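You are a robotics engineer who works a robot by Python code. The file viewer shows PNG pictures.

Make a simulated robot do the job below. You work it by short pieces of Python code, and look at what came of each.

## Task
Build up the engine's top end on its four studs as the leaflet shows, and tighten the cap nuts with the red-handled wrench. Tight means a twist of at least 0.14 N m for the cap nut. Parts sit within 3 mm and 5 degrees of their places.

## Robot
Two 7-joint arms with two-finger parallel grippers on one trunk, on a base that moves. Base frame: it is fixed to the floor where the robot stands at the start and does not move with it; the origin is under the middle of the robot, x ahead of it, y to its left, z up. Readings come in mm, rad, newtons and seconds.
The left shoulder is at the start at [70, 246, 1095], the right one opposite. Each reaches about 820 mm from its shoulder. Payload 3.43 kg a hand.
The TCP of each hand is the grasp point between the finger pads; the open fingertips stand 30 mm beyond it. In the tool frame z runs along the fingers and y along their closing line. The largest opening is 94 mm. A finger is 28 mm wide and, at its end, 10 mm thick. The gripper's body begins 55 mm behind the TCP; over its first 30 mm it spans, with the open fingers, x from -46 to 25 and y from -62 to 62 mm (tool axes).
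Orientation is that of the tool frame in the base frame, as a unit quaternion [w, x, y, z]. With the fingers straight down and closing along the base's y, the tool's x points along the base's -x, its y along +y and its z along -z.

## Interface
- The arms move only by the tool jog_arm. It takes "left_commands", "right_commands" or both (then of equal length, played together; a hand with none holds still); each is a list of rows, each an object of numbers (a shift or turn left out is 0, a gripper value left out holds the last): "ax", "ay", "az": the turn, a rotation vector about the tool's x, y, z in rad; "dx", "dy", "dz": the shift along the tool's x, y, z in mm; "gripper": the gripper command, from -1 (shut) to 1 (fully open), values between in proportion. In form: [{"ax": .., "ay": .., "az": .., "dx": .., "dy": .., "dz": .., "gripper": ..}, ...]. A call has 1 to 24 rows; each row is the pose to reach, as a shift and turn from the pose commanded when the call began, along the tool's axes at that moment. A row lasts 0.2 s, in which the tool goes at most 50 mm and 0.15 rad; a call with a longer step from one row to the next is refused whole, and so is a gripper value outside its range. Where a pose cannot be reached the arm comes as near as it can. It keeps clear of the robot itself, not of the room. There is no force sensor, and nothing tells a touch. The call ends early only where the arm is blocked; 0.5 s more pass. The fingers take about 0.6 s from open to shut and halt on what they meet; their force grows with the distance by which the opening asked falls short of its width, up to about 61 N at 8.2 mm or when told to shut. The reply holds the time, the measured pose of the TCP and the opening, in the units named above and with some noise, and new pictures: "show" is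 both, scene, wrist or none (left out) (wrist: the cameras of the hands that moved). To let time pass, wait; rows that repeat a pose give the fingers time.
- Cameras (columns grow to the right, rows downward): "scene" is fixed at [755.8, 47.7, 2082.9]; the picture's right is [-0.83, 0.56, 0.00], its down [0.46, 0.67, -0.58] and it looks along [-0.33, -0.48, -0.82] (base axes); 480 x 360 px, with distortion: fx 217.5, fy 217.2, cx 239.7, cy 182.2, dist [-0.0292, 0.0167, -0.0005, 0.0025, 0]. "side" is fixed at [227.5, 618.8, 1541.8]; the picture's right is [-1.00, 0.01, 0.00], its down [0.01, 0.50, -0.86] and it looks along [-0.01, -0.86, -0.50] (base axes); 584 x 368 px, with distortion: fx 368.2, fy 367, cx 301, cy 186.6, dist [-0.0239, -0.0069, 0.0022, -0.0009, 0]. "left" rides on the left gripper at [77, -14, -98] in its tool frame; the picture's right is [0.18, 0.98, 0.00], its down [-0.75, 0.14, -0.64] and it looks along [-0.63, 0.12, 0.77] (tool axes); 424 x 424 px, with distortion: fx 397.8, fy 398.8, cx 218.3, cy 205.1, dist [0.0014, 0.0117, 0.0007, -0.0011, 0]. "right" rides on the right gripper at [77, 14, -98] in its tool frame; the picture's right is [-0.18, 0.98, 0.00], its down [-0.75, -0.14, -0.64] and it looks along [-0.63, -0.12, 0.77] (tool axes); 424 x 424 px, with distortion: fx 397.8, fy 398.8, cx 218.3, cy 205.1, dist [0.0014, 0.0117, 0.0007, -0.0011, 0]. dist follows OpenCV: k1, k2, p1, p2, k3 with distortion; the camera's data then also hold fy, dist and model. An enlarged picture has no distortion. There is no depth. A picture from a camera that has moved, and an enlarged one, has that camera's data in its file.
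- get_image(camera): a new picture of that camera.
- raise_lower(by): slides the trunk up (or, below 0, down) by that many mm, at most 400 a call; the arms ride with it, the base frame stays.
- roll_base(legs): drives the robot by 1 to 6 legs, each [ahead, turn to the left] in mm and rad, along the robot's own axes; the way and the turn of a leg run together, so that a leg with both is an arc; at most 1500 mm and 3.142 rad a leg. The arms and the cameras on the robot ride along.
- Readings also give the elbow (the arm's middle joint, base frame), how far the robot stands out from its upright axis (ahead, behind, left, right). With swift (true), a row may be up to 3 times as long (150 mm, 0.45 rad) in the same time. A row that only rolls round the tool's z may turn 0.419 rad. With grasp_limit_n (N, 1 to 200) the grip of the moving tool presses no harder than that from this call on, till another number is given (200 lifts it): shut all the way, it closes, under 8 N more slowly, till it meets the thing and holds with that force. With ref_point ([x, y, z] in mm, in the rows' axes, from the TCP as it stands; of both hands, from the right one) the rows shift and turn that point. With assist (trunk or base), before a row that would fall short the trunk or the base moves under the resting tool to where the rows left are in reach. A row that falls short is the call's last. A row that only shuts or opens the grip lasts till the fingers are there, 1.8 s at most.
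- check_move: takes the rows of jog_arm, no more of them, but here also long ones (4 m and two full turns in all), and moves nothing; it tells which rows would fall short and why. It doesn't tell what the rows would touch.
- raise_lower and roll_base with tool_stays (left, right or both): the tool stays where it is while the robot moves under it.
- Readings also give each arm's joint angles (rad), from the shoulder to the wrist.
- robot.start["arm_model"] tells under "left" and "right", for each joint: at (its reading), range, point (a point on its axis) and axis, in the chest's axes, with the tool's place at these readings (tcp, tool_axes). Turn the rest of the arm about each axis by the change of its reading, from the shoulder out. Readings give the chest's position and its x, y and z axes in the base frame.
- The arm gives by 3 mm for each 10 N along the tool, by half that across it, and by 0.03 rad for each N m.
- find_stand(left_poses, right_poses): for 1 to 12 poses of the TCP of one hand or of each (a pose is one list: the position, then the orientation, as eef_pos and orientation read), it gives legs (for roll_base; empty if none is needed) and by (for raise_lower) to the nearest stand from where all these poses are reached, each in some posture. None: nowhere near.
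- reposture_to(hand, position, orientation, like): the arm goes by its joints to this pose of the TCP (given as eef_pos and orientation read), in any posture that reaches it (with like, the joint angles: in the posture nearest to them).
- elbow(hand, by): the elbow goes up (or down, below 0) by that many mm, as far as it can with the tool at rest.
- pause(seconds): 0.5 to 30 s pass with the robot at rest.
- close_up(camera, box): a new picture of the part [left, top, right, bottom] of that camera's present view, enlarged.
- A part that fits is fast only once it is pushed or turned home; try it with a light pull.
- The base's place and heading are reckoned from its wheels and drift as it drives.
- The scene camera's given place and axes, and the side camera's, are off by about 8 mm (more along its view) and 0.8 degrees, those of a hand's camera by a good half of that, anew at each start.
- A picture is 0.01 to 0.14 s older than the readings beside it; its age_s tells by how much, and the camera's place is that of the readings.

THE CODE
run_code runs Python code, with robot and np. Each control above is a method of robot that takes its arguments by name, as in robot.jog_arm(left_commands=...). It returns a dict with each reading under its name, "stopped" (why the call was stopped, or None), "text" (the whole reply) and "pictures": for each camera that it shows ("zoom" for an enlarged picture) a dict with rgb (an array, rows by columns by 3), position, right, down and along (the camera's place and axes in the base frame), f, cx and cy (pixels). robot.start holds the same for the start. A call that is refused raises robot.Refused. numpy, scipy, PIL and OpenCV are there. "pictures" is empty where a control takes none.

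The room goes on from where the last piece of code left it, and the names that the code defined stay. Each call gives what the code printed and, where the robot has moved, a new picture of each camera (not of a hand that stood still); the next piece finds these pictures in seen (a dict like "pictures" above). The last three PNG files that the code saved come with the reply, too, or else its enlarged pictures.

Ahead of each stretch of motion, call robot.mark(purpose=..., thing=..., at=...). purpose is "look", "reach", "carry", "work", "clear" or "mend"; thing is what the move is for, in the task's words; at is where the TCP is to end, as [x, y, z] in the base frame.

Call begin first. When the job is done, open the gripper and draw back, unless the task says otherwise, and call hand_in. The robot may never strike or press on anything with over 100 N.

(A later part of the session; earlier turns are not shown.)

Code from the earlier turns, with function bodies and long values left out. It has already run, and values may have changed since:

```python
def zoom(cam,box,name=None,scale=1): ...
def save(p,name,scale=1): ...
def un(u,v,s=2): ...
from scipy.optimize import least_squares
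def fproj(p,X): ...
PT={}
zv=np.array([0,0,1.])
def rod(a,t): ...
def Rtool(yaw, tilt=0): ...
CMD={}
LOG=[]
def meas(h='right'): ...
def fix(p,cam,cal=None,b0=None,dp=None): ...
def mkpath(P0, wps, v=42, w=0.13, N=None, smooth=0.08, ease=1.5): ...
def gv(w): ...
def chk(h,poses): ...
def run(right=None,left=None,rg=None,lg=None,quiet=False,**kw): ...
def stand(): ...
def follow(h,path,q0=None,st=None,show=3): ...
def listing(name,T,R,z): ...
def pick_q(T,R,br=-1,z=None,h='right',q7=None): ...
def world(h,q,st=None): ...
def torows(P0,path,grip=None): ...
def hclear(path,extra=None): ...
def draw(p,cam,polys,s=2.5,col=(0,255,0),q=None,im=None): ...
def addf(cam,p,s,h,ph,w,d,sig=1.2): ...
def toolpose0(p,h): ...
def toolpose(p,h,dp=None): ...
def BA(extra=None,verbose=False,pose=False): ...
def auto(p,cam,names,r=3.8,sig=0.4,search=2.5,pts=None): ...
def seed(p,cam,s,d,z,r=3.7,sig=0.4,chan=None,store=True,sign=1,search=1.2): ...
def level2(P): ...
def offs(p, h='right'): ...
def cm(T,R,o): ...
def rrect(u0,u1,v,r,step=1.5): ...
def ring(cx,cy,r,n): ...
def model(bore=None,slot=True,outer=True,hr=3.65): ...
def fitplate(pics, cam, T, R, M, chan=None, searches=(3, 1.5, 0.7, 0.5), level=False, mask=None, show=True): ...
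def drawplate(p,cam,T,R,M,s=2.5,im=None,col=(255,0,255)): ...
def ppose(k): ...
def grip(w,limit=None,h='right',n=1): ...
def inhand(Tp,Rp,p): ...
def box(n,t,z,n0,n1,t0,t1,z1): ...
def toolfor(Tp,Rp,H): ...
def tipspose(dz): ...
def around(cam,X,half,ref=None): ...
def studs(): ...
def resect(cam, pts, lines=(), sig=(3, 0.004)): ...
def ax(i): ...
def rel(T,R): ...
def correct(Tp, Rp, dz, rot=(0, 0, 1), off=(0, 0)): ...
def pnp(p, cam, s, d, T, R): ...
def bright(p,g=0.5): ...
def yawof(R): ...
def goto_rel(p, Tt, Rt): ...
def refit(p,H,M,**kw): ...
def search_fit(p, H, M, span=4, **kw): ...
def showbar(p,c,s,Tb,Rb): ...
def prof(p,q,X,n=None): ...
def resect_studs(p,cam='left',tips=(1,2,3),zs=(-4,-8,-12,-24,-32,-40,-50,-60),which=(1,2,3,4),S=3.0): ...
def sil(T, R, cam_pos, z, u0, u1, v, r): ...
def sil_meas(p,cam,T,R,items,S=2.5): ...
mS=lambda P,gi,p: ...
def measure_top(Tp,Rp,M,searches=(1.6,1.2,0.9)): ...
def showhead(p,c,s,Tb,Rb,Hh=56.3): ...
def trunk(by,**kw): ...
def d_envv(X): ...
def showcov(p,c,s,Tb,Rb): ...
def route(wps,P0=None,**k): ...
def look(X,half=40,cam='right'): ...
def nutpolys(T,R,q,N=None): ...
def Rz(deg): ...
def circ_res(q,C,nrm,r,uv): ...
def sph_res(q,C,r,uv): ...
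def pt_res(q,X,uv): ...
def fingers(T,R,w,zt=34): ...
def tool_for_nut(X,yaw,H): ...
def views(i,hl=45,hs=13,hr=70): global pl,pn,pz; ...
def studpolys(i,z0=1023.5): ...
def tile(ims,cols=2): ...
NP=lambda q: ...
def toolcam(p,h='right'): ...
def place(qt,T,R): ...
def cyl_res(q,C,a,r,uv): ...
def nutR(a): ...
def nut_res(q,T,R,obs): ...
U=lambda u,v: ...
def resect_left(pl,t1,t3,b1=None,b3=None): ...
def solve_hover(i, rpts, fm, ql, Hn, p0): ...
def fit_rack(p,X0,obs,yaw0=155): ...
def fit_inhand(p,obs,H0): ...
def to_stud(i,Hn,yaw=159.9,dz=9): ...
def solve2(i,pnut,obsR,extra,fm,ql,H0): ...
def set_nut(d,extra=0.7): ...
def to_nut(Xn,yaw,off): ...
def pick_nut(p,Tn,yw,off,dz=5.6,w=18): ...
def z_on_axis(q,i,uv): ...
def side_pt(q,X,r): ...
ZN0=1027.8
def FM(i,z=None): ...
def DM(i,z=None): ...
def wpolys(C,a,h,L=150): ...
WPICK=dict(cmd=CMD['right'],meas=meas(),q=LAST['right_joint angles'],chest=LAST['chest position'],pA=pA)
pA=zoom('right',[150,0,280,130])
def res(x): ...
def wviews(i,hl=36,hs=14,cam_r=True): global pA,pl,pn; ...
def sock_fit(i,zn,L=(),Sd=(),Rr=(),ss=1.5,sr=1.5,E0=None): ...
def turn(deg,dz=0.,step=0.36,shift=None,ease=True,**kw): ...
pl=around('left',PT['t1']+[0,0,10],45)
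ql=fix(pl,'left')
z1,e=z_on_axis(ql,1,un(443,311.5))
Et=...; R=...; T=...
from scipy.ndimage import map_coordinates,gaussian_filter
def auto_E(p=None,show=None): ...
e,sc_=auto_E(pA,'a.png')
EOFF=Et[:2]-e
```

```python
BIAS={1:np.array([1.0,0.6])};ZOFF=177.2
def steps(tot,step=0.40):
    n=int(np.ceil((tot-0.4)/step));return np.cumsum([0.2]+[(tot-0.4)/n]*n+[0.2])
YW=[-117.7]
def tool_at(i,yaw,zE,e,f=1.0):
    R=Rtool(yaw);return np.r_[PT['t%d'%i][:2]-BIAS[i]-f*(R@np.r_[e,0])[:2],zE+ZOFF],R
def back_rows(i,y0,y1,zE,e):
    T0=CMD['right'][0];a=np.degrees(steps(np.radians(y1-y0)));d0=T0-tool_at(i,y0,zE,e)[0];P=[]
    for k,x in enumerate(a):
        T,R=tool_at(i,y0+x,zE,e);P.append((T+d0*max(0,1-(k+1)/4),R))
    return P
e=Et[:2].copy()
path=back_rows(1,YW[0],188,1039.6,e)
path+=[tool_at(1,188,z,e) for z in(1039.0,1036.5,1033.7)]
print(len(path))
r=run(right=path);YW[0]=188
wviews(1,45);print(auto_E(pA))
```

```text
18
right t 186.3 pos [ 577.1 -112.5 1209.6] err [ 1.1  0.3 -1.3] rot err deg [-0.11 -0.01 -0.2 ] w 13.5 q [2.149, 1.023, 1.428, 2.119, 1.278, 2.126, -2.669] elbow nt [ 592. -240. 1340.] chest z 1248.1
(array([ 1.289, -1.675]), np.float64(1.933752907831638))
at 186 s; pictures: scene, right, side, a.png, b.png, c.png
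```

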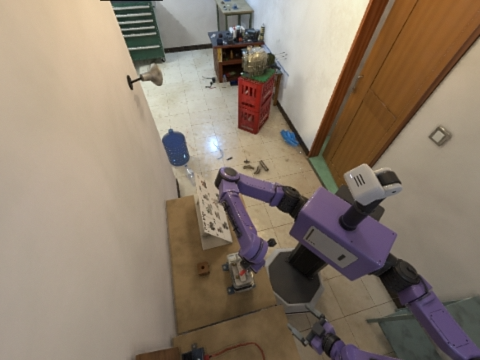

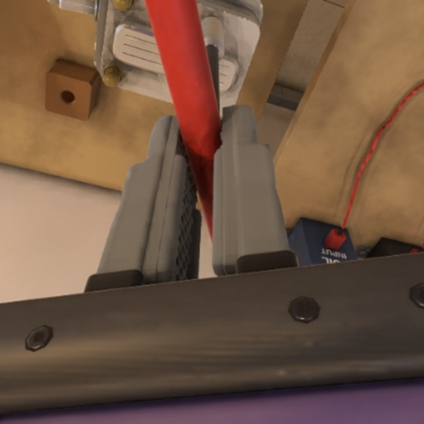

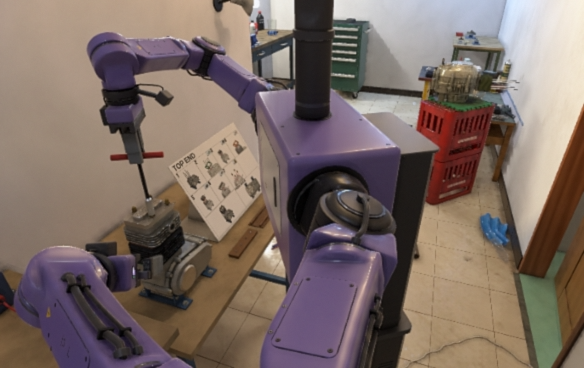

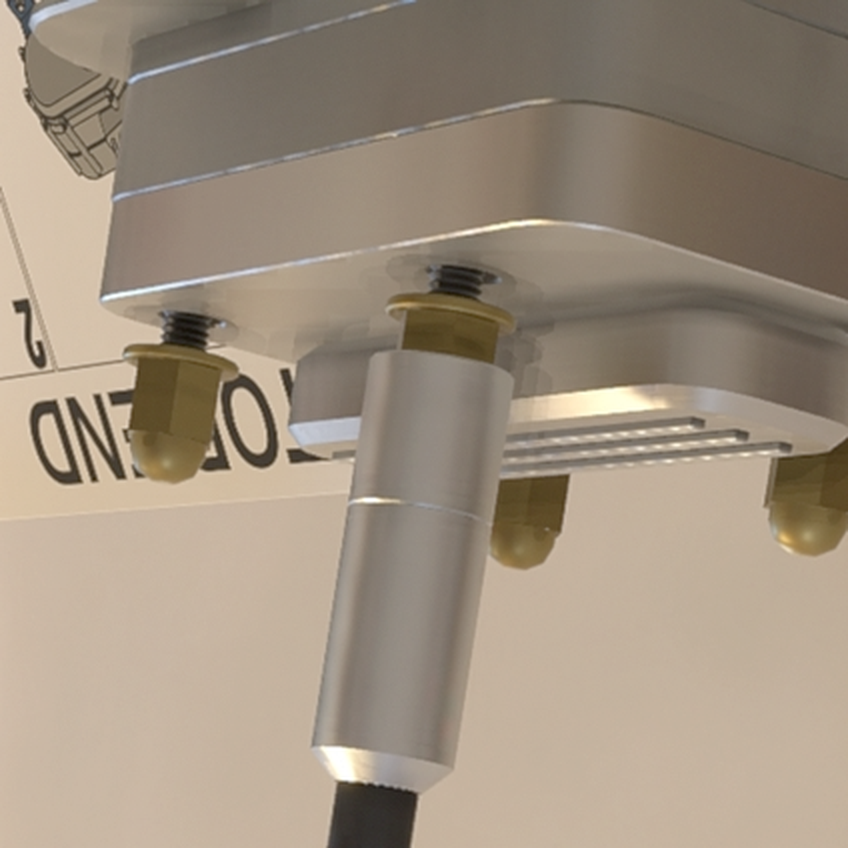

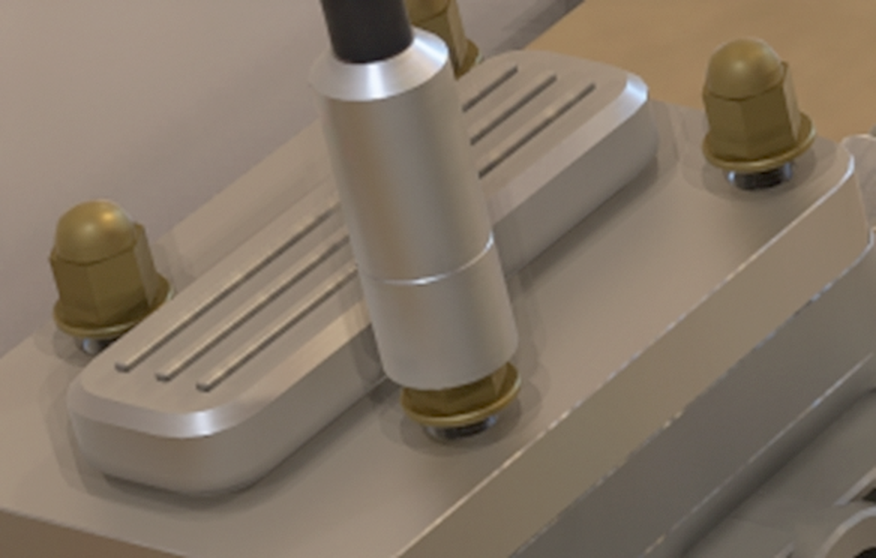

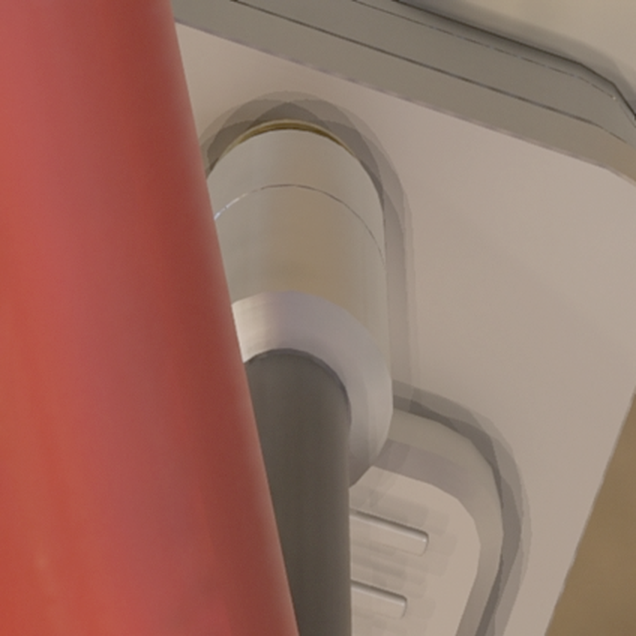

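```python
ZN={1:1027.05,2:ZN0,3:ZN0,4:ZN0};TURN={1:301.5,2:0,3:0,4:0}
def fwd_rows(i,y0,y1,zE0,e,pitch=1.0,f=0.3):
    T0=CMD['right'][0];a=np.degrees(steps(np.radians(y0-y1)));d0=T0-tool_at(i,y0,zE0,e,f)[0];P=[]
    for k,x in enumerate(a):
        T,R=tool_at(i,y0-x,zE0-pitch*x/360,e,f);P.append((T+d0*max(0,1-(k+1)/3),R))
    return P
def lift_rows(P,i,zE):
    T,R=P;R2=R@rod(zv,-np.radians(3));z=zE+ZOFF
    return [(np.r_[T[:2],T[2]+0.35*(z-T[2])],R2),(np.r_[T[:2],z],R2)]
def stroke(i,y1=-120,lift=True,e=None):
    e=auto_E()[0] if e is None else e;y0=YW[0]
    path=fwd_rows(i,y0,y1,ZN[i]+3.8,e);dn=(y0-y1-8);zn=ZN[i]-dn/360
    if lift: path+=lift_rows(path[-1],i,zn+9.6+3.2)
    r=run(right=path);YW[0]=y1+(3 if lift else 0);ZN[i]=zn;TURN[i]+=dn;print('turned',TURN[i],'zn',round(zn,2));return r
r=stroke(1)
wviews(1,45);print(auto_E(pA))
```

```text
right t 190.1 pos [ 575.8 -113.4 1216.6] err [0.9 0.7 0.4] rot err deg [-0.04 -0.16 -0.07] w 13.5 q [1.681, 0.991, 1.958, 2.114, 0.876, 2.531, 2.463] elbow nt [ 616. -220. 1279.] chest z 1245.5
turned 601.5 zn 1026.22
(array([ 1.218, -1.746]), np.float64(2.565660869737013))
at 190 s; pictures: scene, right, side, a.png, b.png, c.png
```

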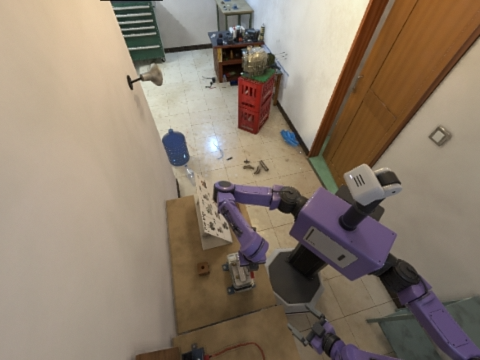

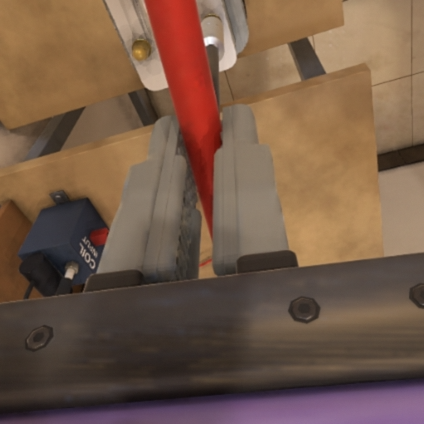

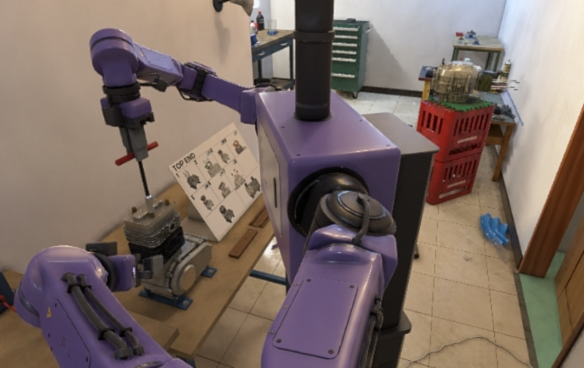

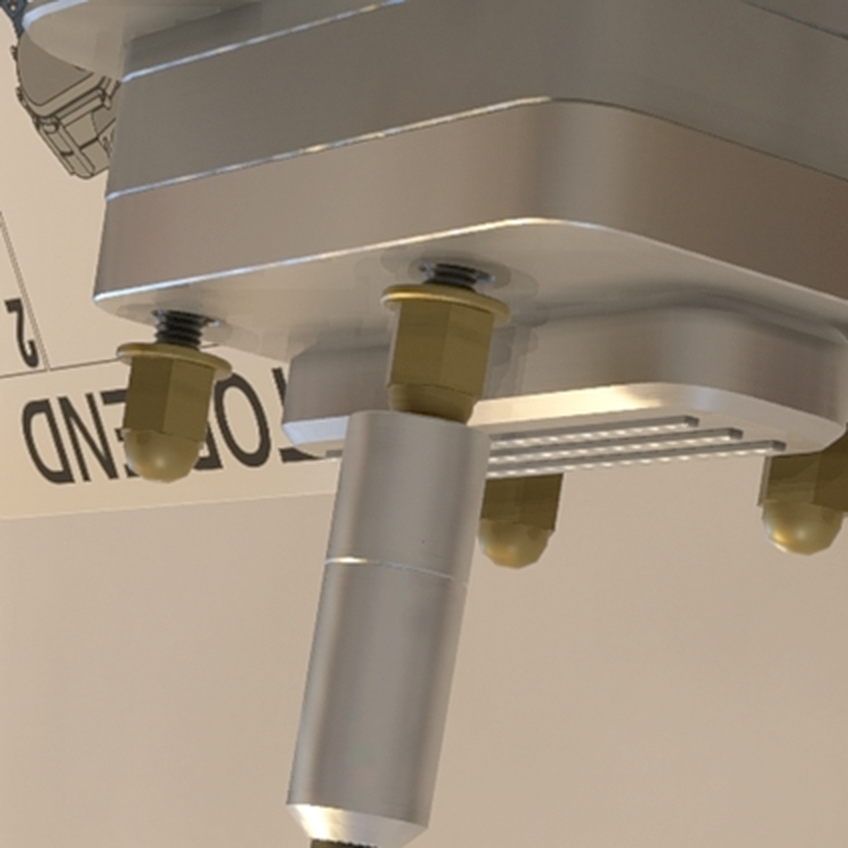

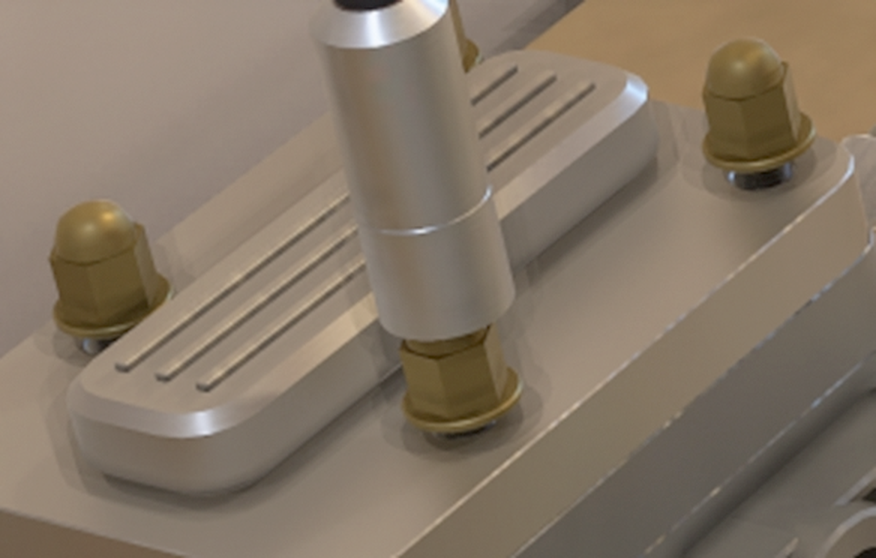

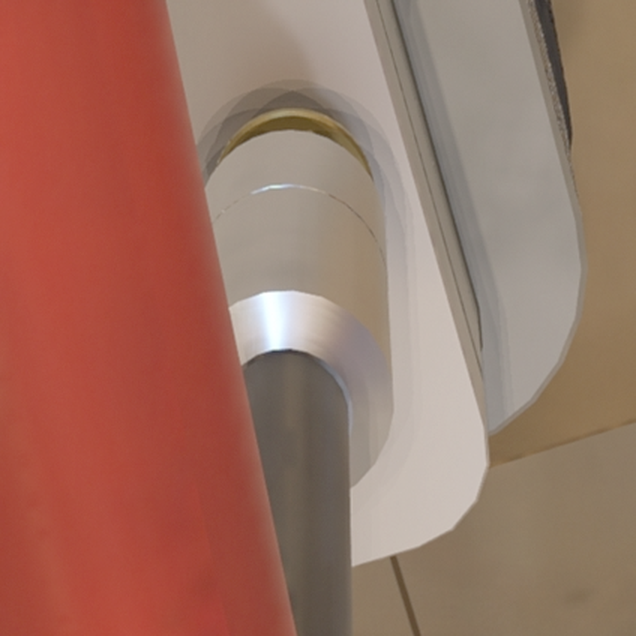

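```python
def back(i,y1=188,depth=5.0,e=None):
    e=auto_E()[0] if e is None else e;zl=ZN[i]+9.6+3.2
    path=back_rows(i,YW[0],y1,zl,e)+[tool_at(i,y1,z,e) for z in(zl-1.0,zl-4,ZN[i]+depth)]
    r=run(right=path);YW[0]=y1;return r
def snap(i,hl=30):
    p=around('left',PT['t%d'%i]+[0,0,6],hl);s_=around('side',PT['t%d'%i]+[0,0,6],10)
    return np.hstack([bright(p,0.7)['rgb'],np.pad(bright(s_,0.7)['rgb'],((26,26),(0,0),(0,0)))[:424,80:504]])
r=back(1);s1=snap(1)
r=stroke(1);s2=snap(1)
save(np.vstack([s1,s2]),'a.png',1.5)
pl=around('left',PT['t1']+[0,0,0],36);save(bright(pl,0.7),'b.png',3);print(auto_E())
```

```text
right t 194.1 pos [ 577.9 -111.1 1209.1] err [1.8 1.7 0.7] rot err deg [-0.11 -0.01 -0.32] w 13.5 q [2.157, 1.021, 1.414, 2.121, 1.286, 2.112, -2.66] elbow nt [ 590. -238. 1341.] chest z 1247.9
right t 197.8 pos [ 575.4 -113.2 1214.2] err [ 0.6  0.7 -1.2] rot err deg [-0.28  0.23  0.18] w 13.5 q [1.707, 0.988, 1.93, 2.105, 0.897, 2.517, 2.468] elbow nt [ 614. -217. 1281.] chest z 1244.4
turned 901.5 zn 1025.38
(array([ 0.863, -2.456]), np.float64(2.3948092322646524))
at 198 s; pictures: scene, side, a.png, b.png
```

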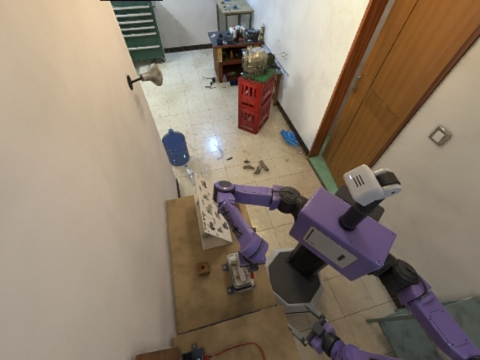

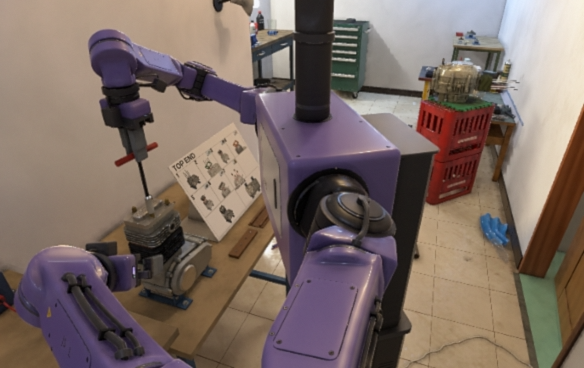

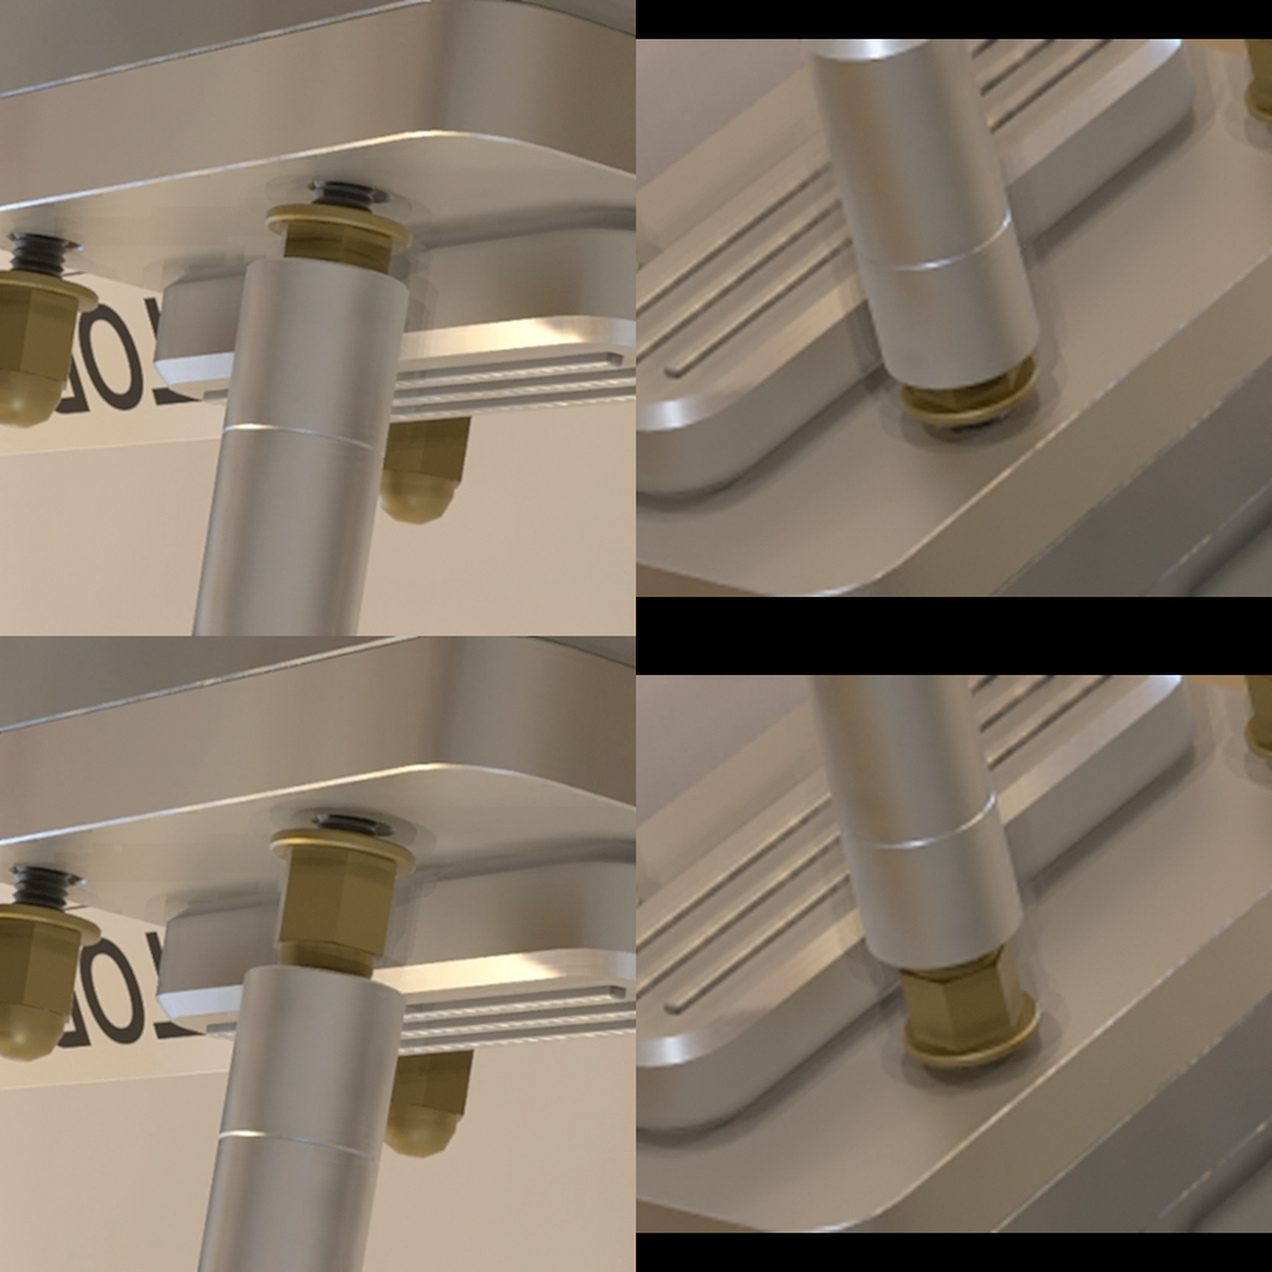

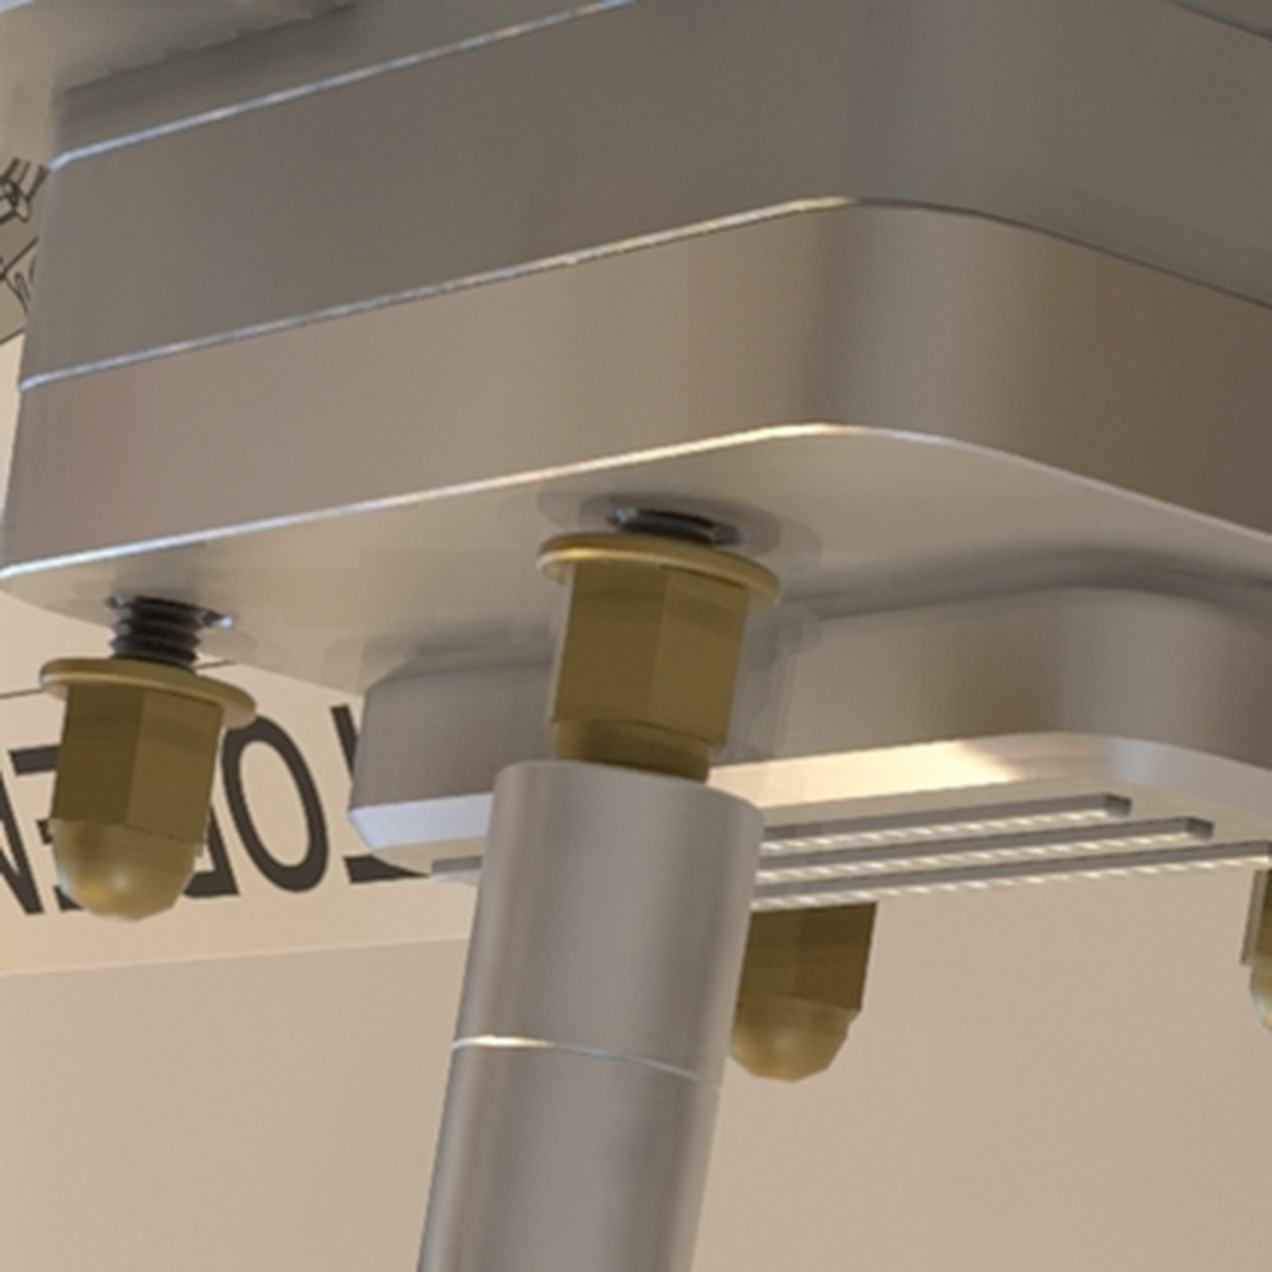

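```python
r=back(1);s1=snap(1);assert r['right_width']<14.5 and not r['stopped']
r=stroke(1);s2=snap(1);assert r['right_width']<14.5 and not r['stopped'];print(auto_E())
r=back(1);s3=snap(1);assert r['right_width']<14.5 and not r['stopped']
r=stroke(1);s4=snap(1)
save(tile([s1,s2,s3,s4]),'a.png',1)
pl=around('left',PT['t1']+[0,0,0],36);save(bright(pl,0.7),'b.png',3);print(auto_E())
```

```text
right t 202.0 pos [ 574.6 -111.8 1207.5] err [-1.1  0.4 -0.1] rot err deg [-0.22 -0.13 -0.2 ] w 13.5 q [2.168, 1.021, 1.41, 2.124, 1.29, 2.114, -2.658] elbow nt [ 591. -238. 1341.] chest z 1245.4
right t 205.9 pos [ 575.6 -111.6 1214.8] err [0.9 2.6 0.2] rot err deg [-0.02  0.26  0.18] w 13.5 q [1.754, 0.995, 1.887, 2.1, 0.948, 2.48, 2.489] elbow nt [ 614. -218. 1278.] chest z 1237.6
turned 1201.5 zn 1024.55
(array([ 1.36 , -1.746]), np.float64(2.5165244792187043))
right t 209.9 pos [ 578.7 -111.4 1207.6] err [2.4 1.4 0.8] rot err deg [-0.13  0.22 -0.2 ] w 13.5 q [2.196, 1.011, 1.388, 2.103, 1.306, 2.117, -2.674] elbow nt [ 590. -235. 1339.] chest z 1237.3
right t 213.7 pos [ 576.3 -114.  1214.5] err [1.3 0.  0.8] rot err deg [-0.02  0.26 -0.23] w 13.5 q [1.789, 1.004, 1.854, 2.101, 0.976, 2.454, 2.506] elbow nt [ 611. -221. 1286.] chest z 1238.0
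turned 1501.5 zn 1023.72
(array([ 1.502, -1.888]), np.float64(2.448514145387625))
at 214 s; pictures: scene, side, a.png, b.png
```

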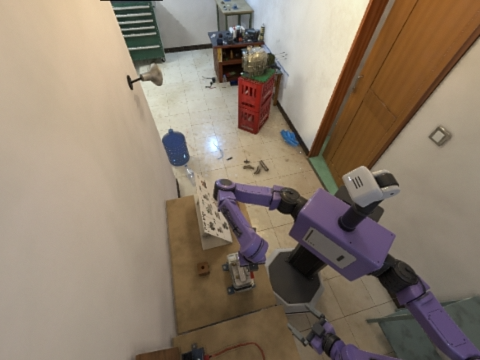

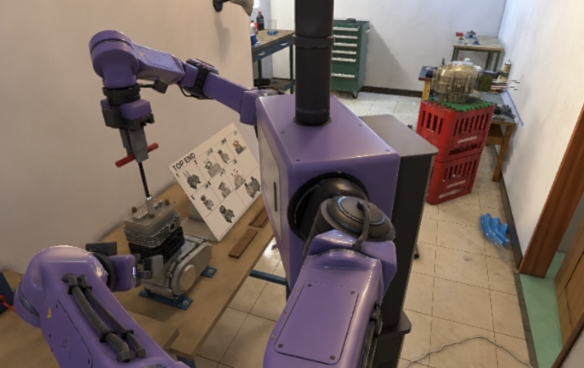

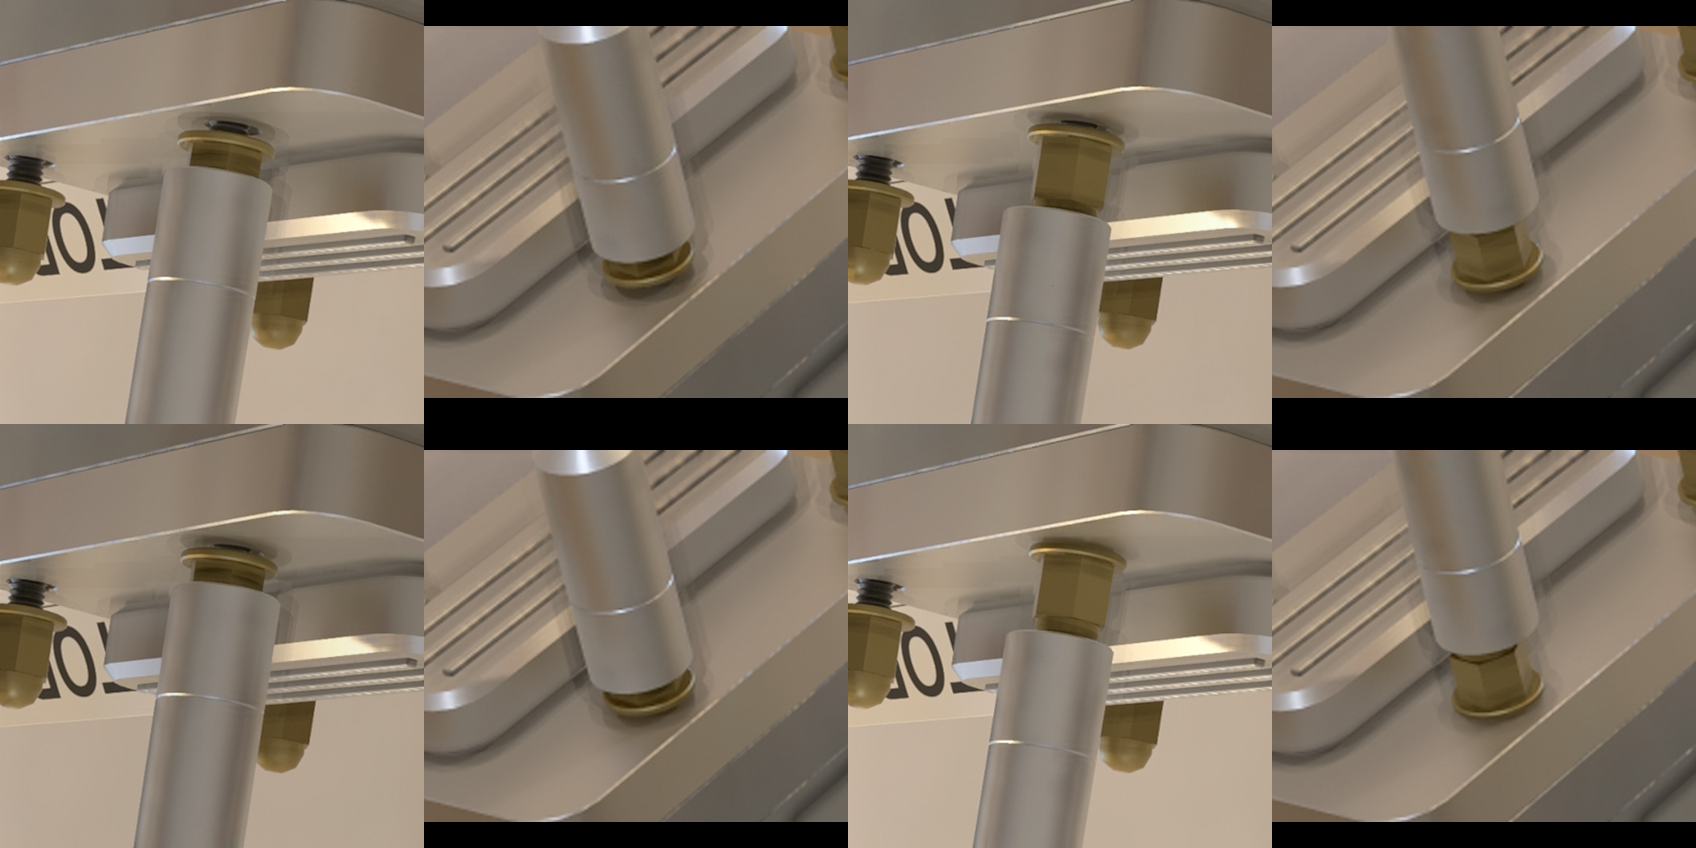

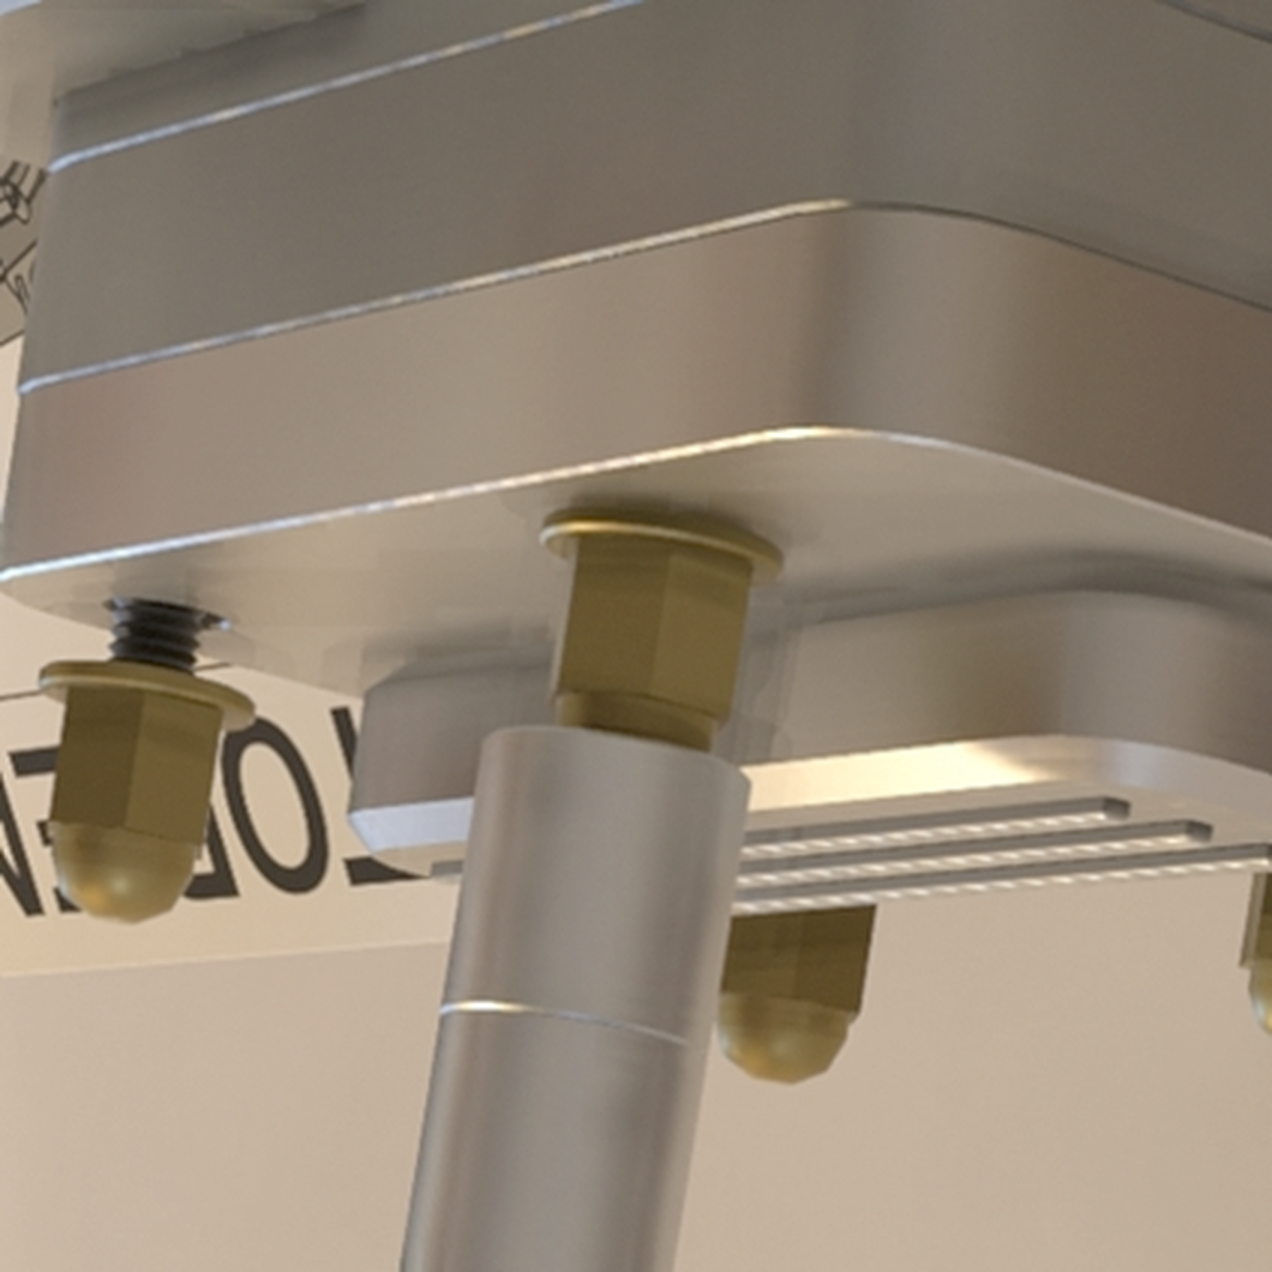

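```python
r=back(1,depth=4.0)
def part(i,deg,e,step=0.40,f=0.6,depth=3.0,first=False):
    y0=YW[0];tot=np.radians(deg)
    a=np.degrees(steps(tot,step)) if tot>0.8 else np.linspace(0,deg,int(np.ceil(tot/0.14))+1)[1:]
    T0=CMD['right'][0];d0=T0-tool_at(i,y0,ZN[i]+depth,e,f)[0];P=[]
    for k,x in enumerate(a):
        T,R=tool_at(i,y0-x,ZN[i]+depth-x/360,e,f);P.append((T+d0*max(0,1-(k+1)/3),R))
    r=run(right=P);YW[0]=y0-deg;dn=deg-(8 if first else 0);ZN[i]-=dn/360;TURN[i]+=dn
    T,R=meas();print('turned',TURN[i],'yaw cmd',YW[0],'lag deg',round((yawof(R)-YW[0]+180)%360-180,2),'w',r['right_width']);return r
e=auto_E()[0];print(e)
r=part(1,208,e,first=True)
save(snap(1),'a.png',1.5)
```

```text
right t 218.1 pos [ 577.  -110.9 1205.6] err [0.6 1.7 0.7] rot err deg [-0.33 -0.14 -0.32] w 13.5 q [2.206, 1.012, 1.377, 2.114, 1.312, 2.107, -2.663] elbow nt [ 590. -237. 1338.] chest z 1239.3
[ 1.644 -1.604]
right t 220.9 pos [ 574.8 -114.8 1204.2] err [0.9 0.5 0.9] rot err deg [ 0.02  0.11 -0.04] w 13.5 q [1.93, 1.038, 1.667, 2.129, 1.124, 2.278, 0.908] elbow nt [ 604. -232. 1300.] chest z 1240.9
turned 1701.5 yaw cmd -20 lag deg -0.04 w 13.5
at 221 s; pictures: scene, right, side, a.png
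```

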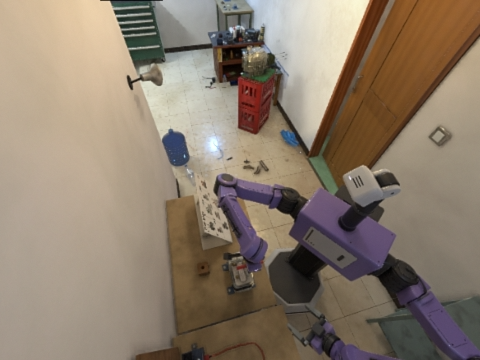

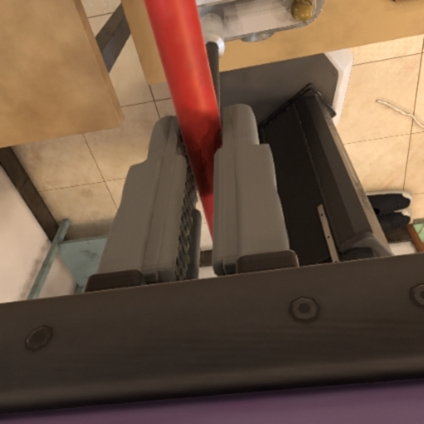

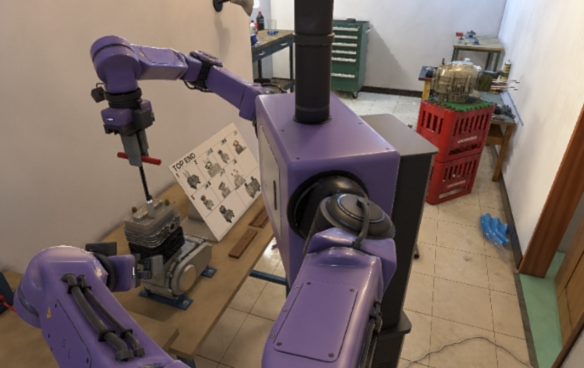

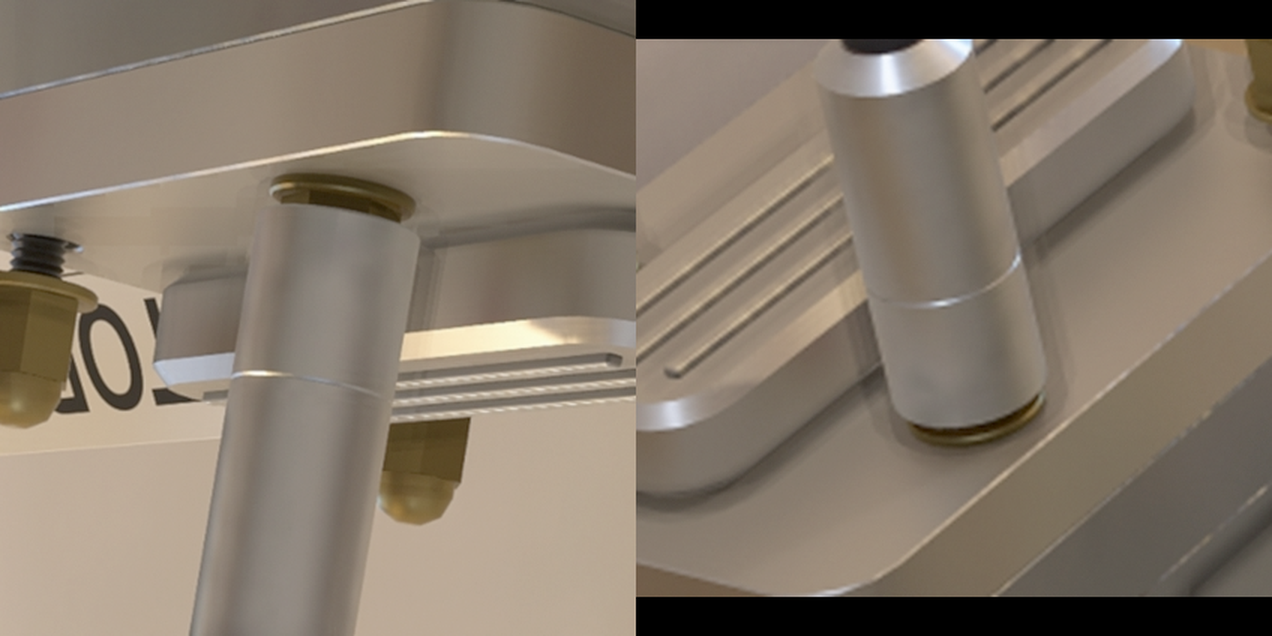

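```python
while YW[0]>-135:
    r=part(1,30,e)
    if r['right_width']>14.3 or r['stopped']: break
save(snap(1),'a.png',1.5)
```

```text
right t 222.2 pos [ 574.5 -114.3 1204.1] err [0.7 0.3 0.8] rot err deg [0.   0.   0.35] w 13.5 q [1.892, 1.035, 1.707, 2.129, 1.098, 2.304, 1.412] elbow nt [ 605. -236. 1297.] chest z 1240.9
turned 1731.5 yaw cmd -50 lag deg 0.35 w 13.5
right t 223.6 pos [ 574.5 -112.2 1204.1] err [0.5 1.7 0.9] rot err deg [0.07 0.09 0.14] w 13.5 q [1.85, 1.028, 1.752, 2.129, 1.063, 2.335, 1.93] elbow nt [ 609. -227. 1292.] chest z 1240.9
turned 1761.5 yaw cmd -80 lag deg 0.14 w 13.5
right t 224.9 pos [ 574.2 -111.7 1204. ] err [-0.4  1.7  0.9] rot err deg [0.25 0.04 0.3 ] w 13.5 q [1.78, 1.019, 1.831, 2.129, 1.007, 2.391, 2.426] elbow nt [ 613. -223. 1284.] chest z 1238.6
turned 1791.5 yaw cmd -110 lag deg 0.3 w 13.5
right t 226.2 pos [ 575.  -113.2 1203.9] err [-0.3  0.1  0.9] rot err deg [0.07 0.15 0.5 ] w 13.5 q [1.73, 1.007, 1.883, 2.122, 0.953, 2.44, 2.915] elbow nt [ 613. -224. 1277.] chest z 1238.6
turned 1821.5 yaw cmd -140 lag deg 0.5 w 13.5
at 226 s; pictures: scene, right, side, a.png
```

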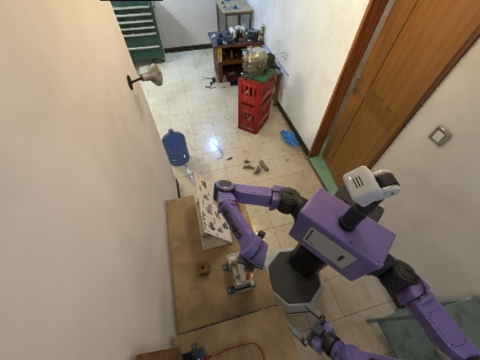

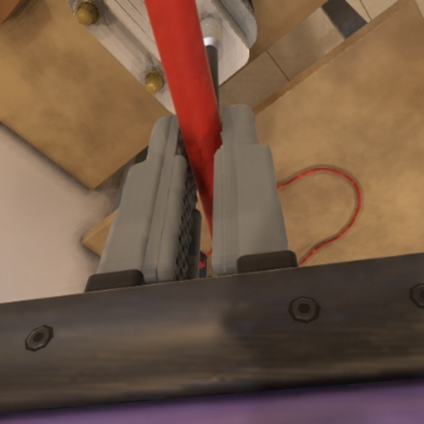

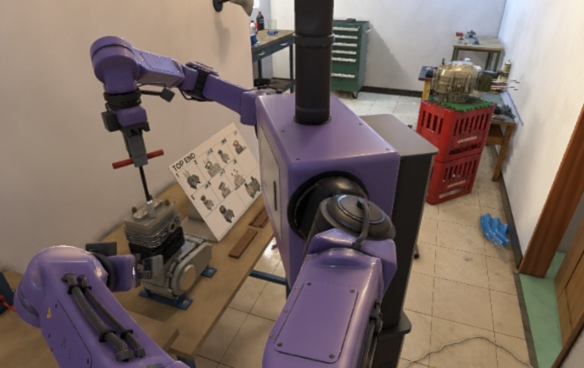

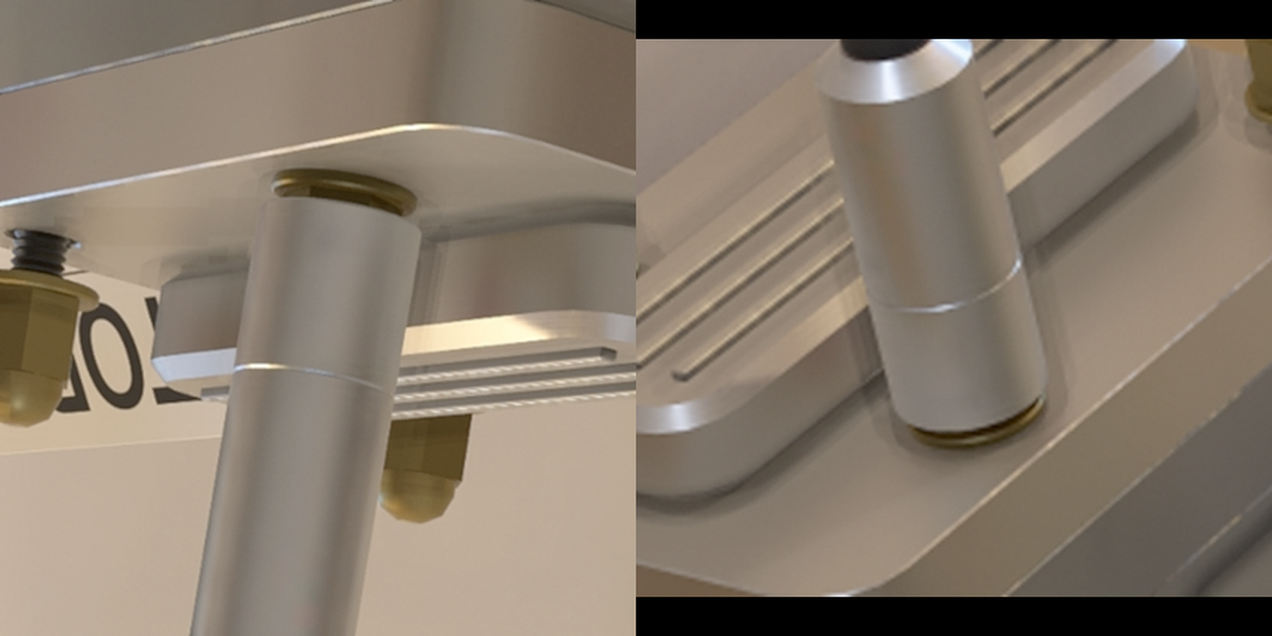

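```python
def handle_angle(p=None):
    p=p or zoom('right',[130,0,270,140]);q=toolcam(p);im=p['rgb'].astype(float);red=gaussian_filter((im[...,0]-im[...,1])/(im[...,0]+im[...,1]+10),0.7)
    E=[]
    for v in range(30,400,10):
        row=red[v];m=np.nonzero(row>0.3)[0]
        if len(m)<20: continue
        g=np.gradient(row)
        for u0,sg in((m[0],1),(m[-1],-1)):
            if u0<8 or u0>len(row)-9: continue
            w=np.clip(sg*g[u0-7:u0+8],0,None)**2;E.append((u0-7+(w*np.arange(15)).sum()/w.sum(),v,sg))
    def res(x):
        h=np.array([np.cos(x[1])*np.cos(x[2]),np.sin(x[1])*np.cos(x[2]),np.sin(x[2])]);return np.r_[[cyl_res(q,np.array([0,x[0],x[3]]),h,6.92,(u,v))/0.05 for u,v,_ in E],(x[3]-22.3)/0.3,x[2]/0.005]
    s=least_squares(res,[0,0,0,22.3],loss='soft_l1');return round(np.degrees(s.x[1]),2),s.x[[0,3]].round(2),round(np.degrees(s.x[2]),2),np.median(np.abs(s.fun)).round(2)
pH=zoom('right',[130,0,270,140])
print('now',handle_angle(pH),'free',handle_angle(WPICK['pA']),handle_angle(pA))
print([ (l['t'],l['right_width']) for l in LOG[-6:]])
save(tile([bright(WPICK['pA'],0.6)['rgb'],bright(pH,0.6)['rgb']]),'a.png',1.5)
for k in range(4):
    p=robot.get_image(camera='right');print(np.round(p.get('right_orientation',[0]),4),p.get('right_width'))
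```

```text
now (np.float64(-0.36), array([-0.09, 23.48]), np.float64(0.25), np.float64(0.31)) free (np.float64(-0.3), array([ 0.06, 22.42]), np.float64(1.55), np.float64(0.63)) (np.float64(-0.21), array([ 0.09, 22.3 ]), np.float64(-0.0), np.float64(0.16))
[(218.1, 13.5), (220.9, 13.5), (222.2, 13.5), (223.6, 13.5), (224.9, 13.5), (226.2, 13.5)]
[0] None
[0] None
[0] None
[0] None
at 226 s; pictures: a.png
```

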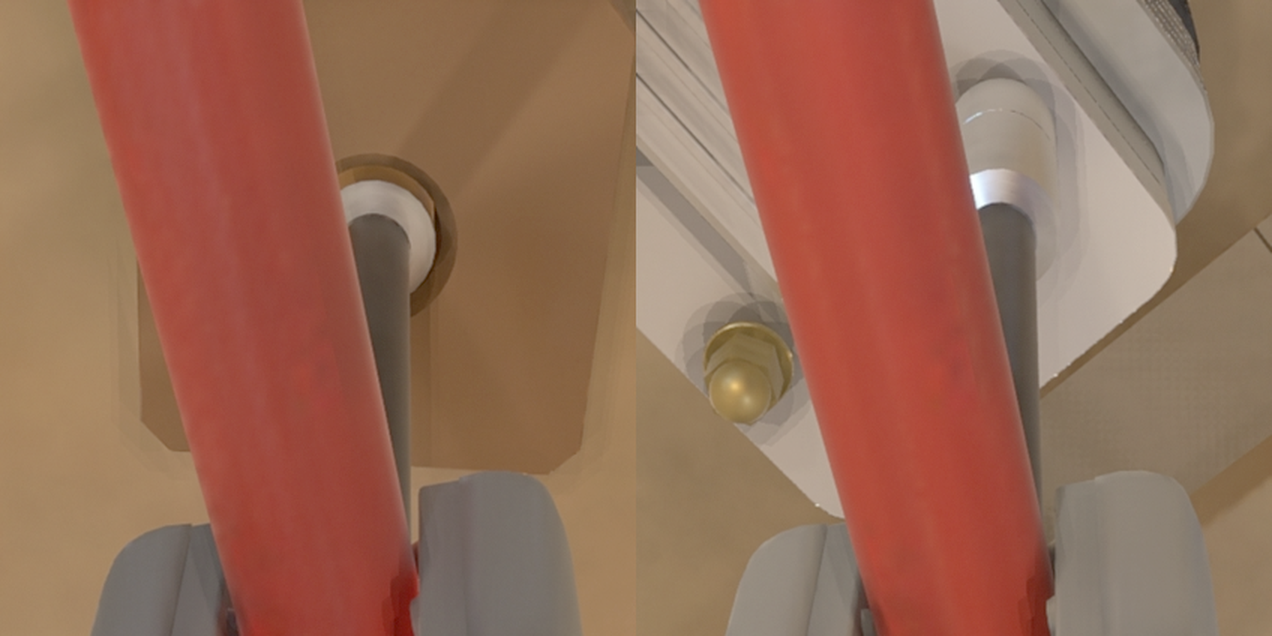

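```python
e=auto_E()[0];print(e)
P=lift_rows(CMD['right'],1,ZN[1]+9.6+3.2);YW[0]+=3
CMD0=CMD['right'];CMD['right']=P[-1];zl=ZN[1]+12.8
P+=back_rows(1,YW[0],48,zl,e)+[tool_at(1,48,z,e) for z in(zl-1,zl-4,zl-7.5,ZN[1]+3.2)];CMD['right']=CMD0
r=run(right=P);YW[0]=48
save(snap(1),'a.png',1.5);print(handle_angle(),auto_E())
```

```text
[ 1.005 -2.385]
right t 229.8 pos [ 578.1 -116.8 1204.3] err [1.8 0.2 1.1] rot err deg [ 0.05 -0.1  -0.2 ] w 13.5 q [2.058, 1.044, 1.536, 2.124, 1.206, 2.203, -0.26] elbow nt [ 595. -239. 1315.] chest z 1239.2
(np.float64(-0.07), array([ 0.03, 22.85]), np.float64(0.04), np.float64(0.52)) (array([ 3.135, -1.746]), np.float64(2.5248453514837093))
at 230 s; pictures: scene, right, side, a.png
```

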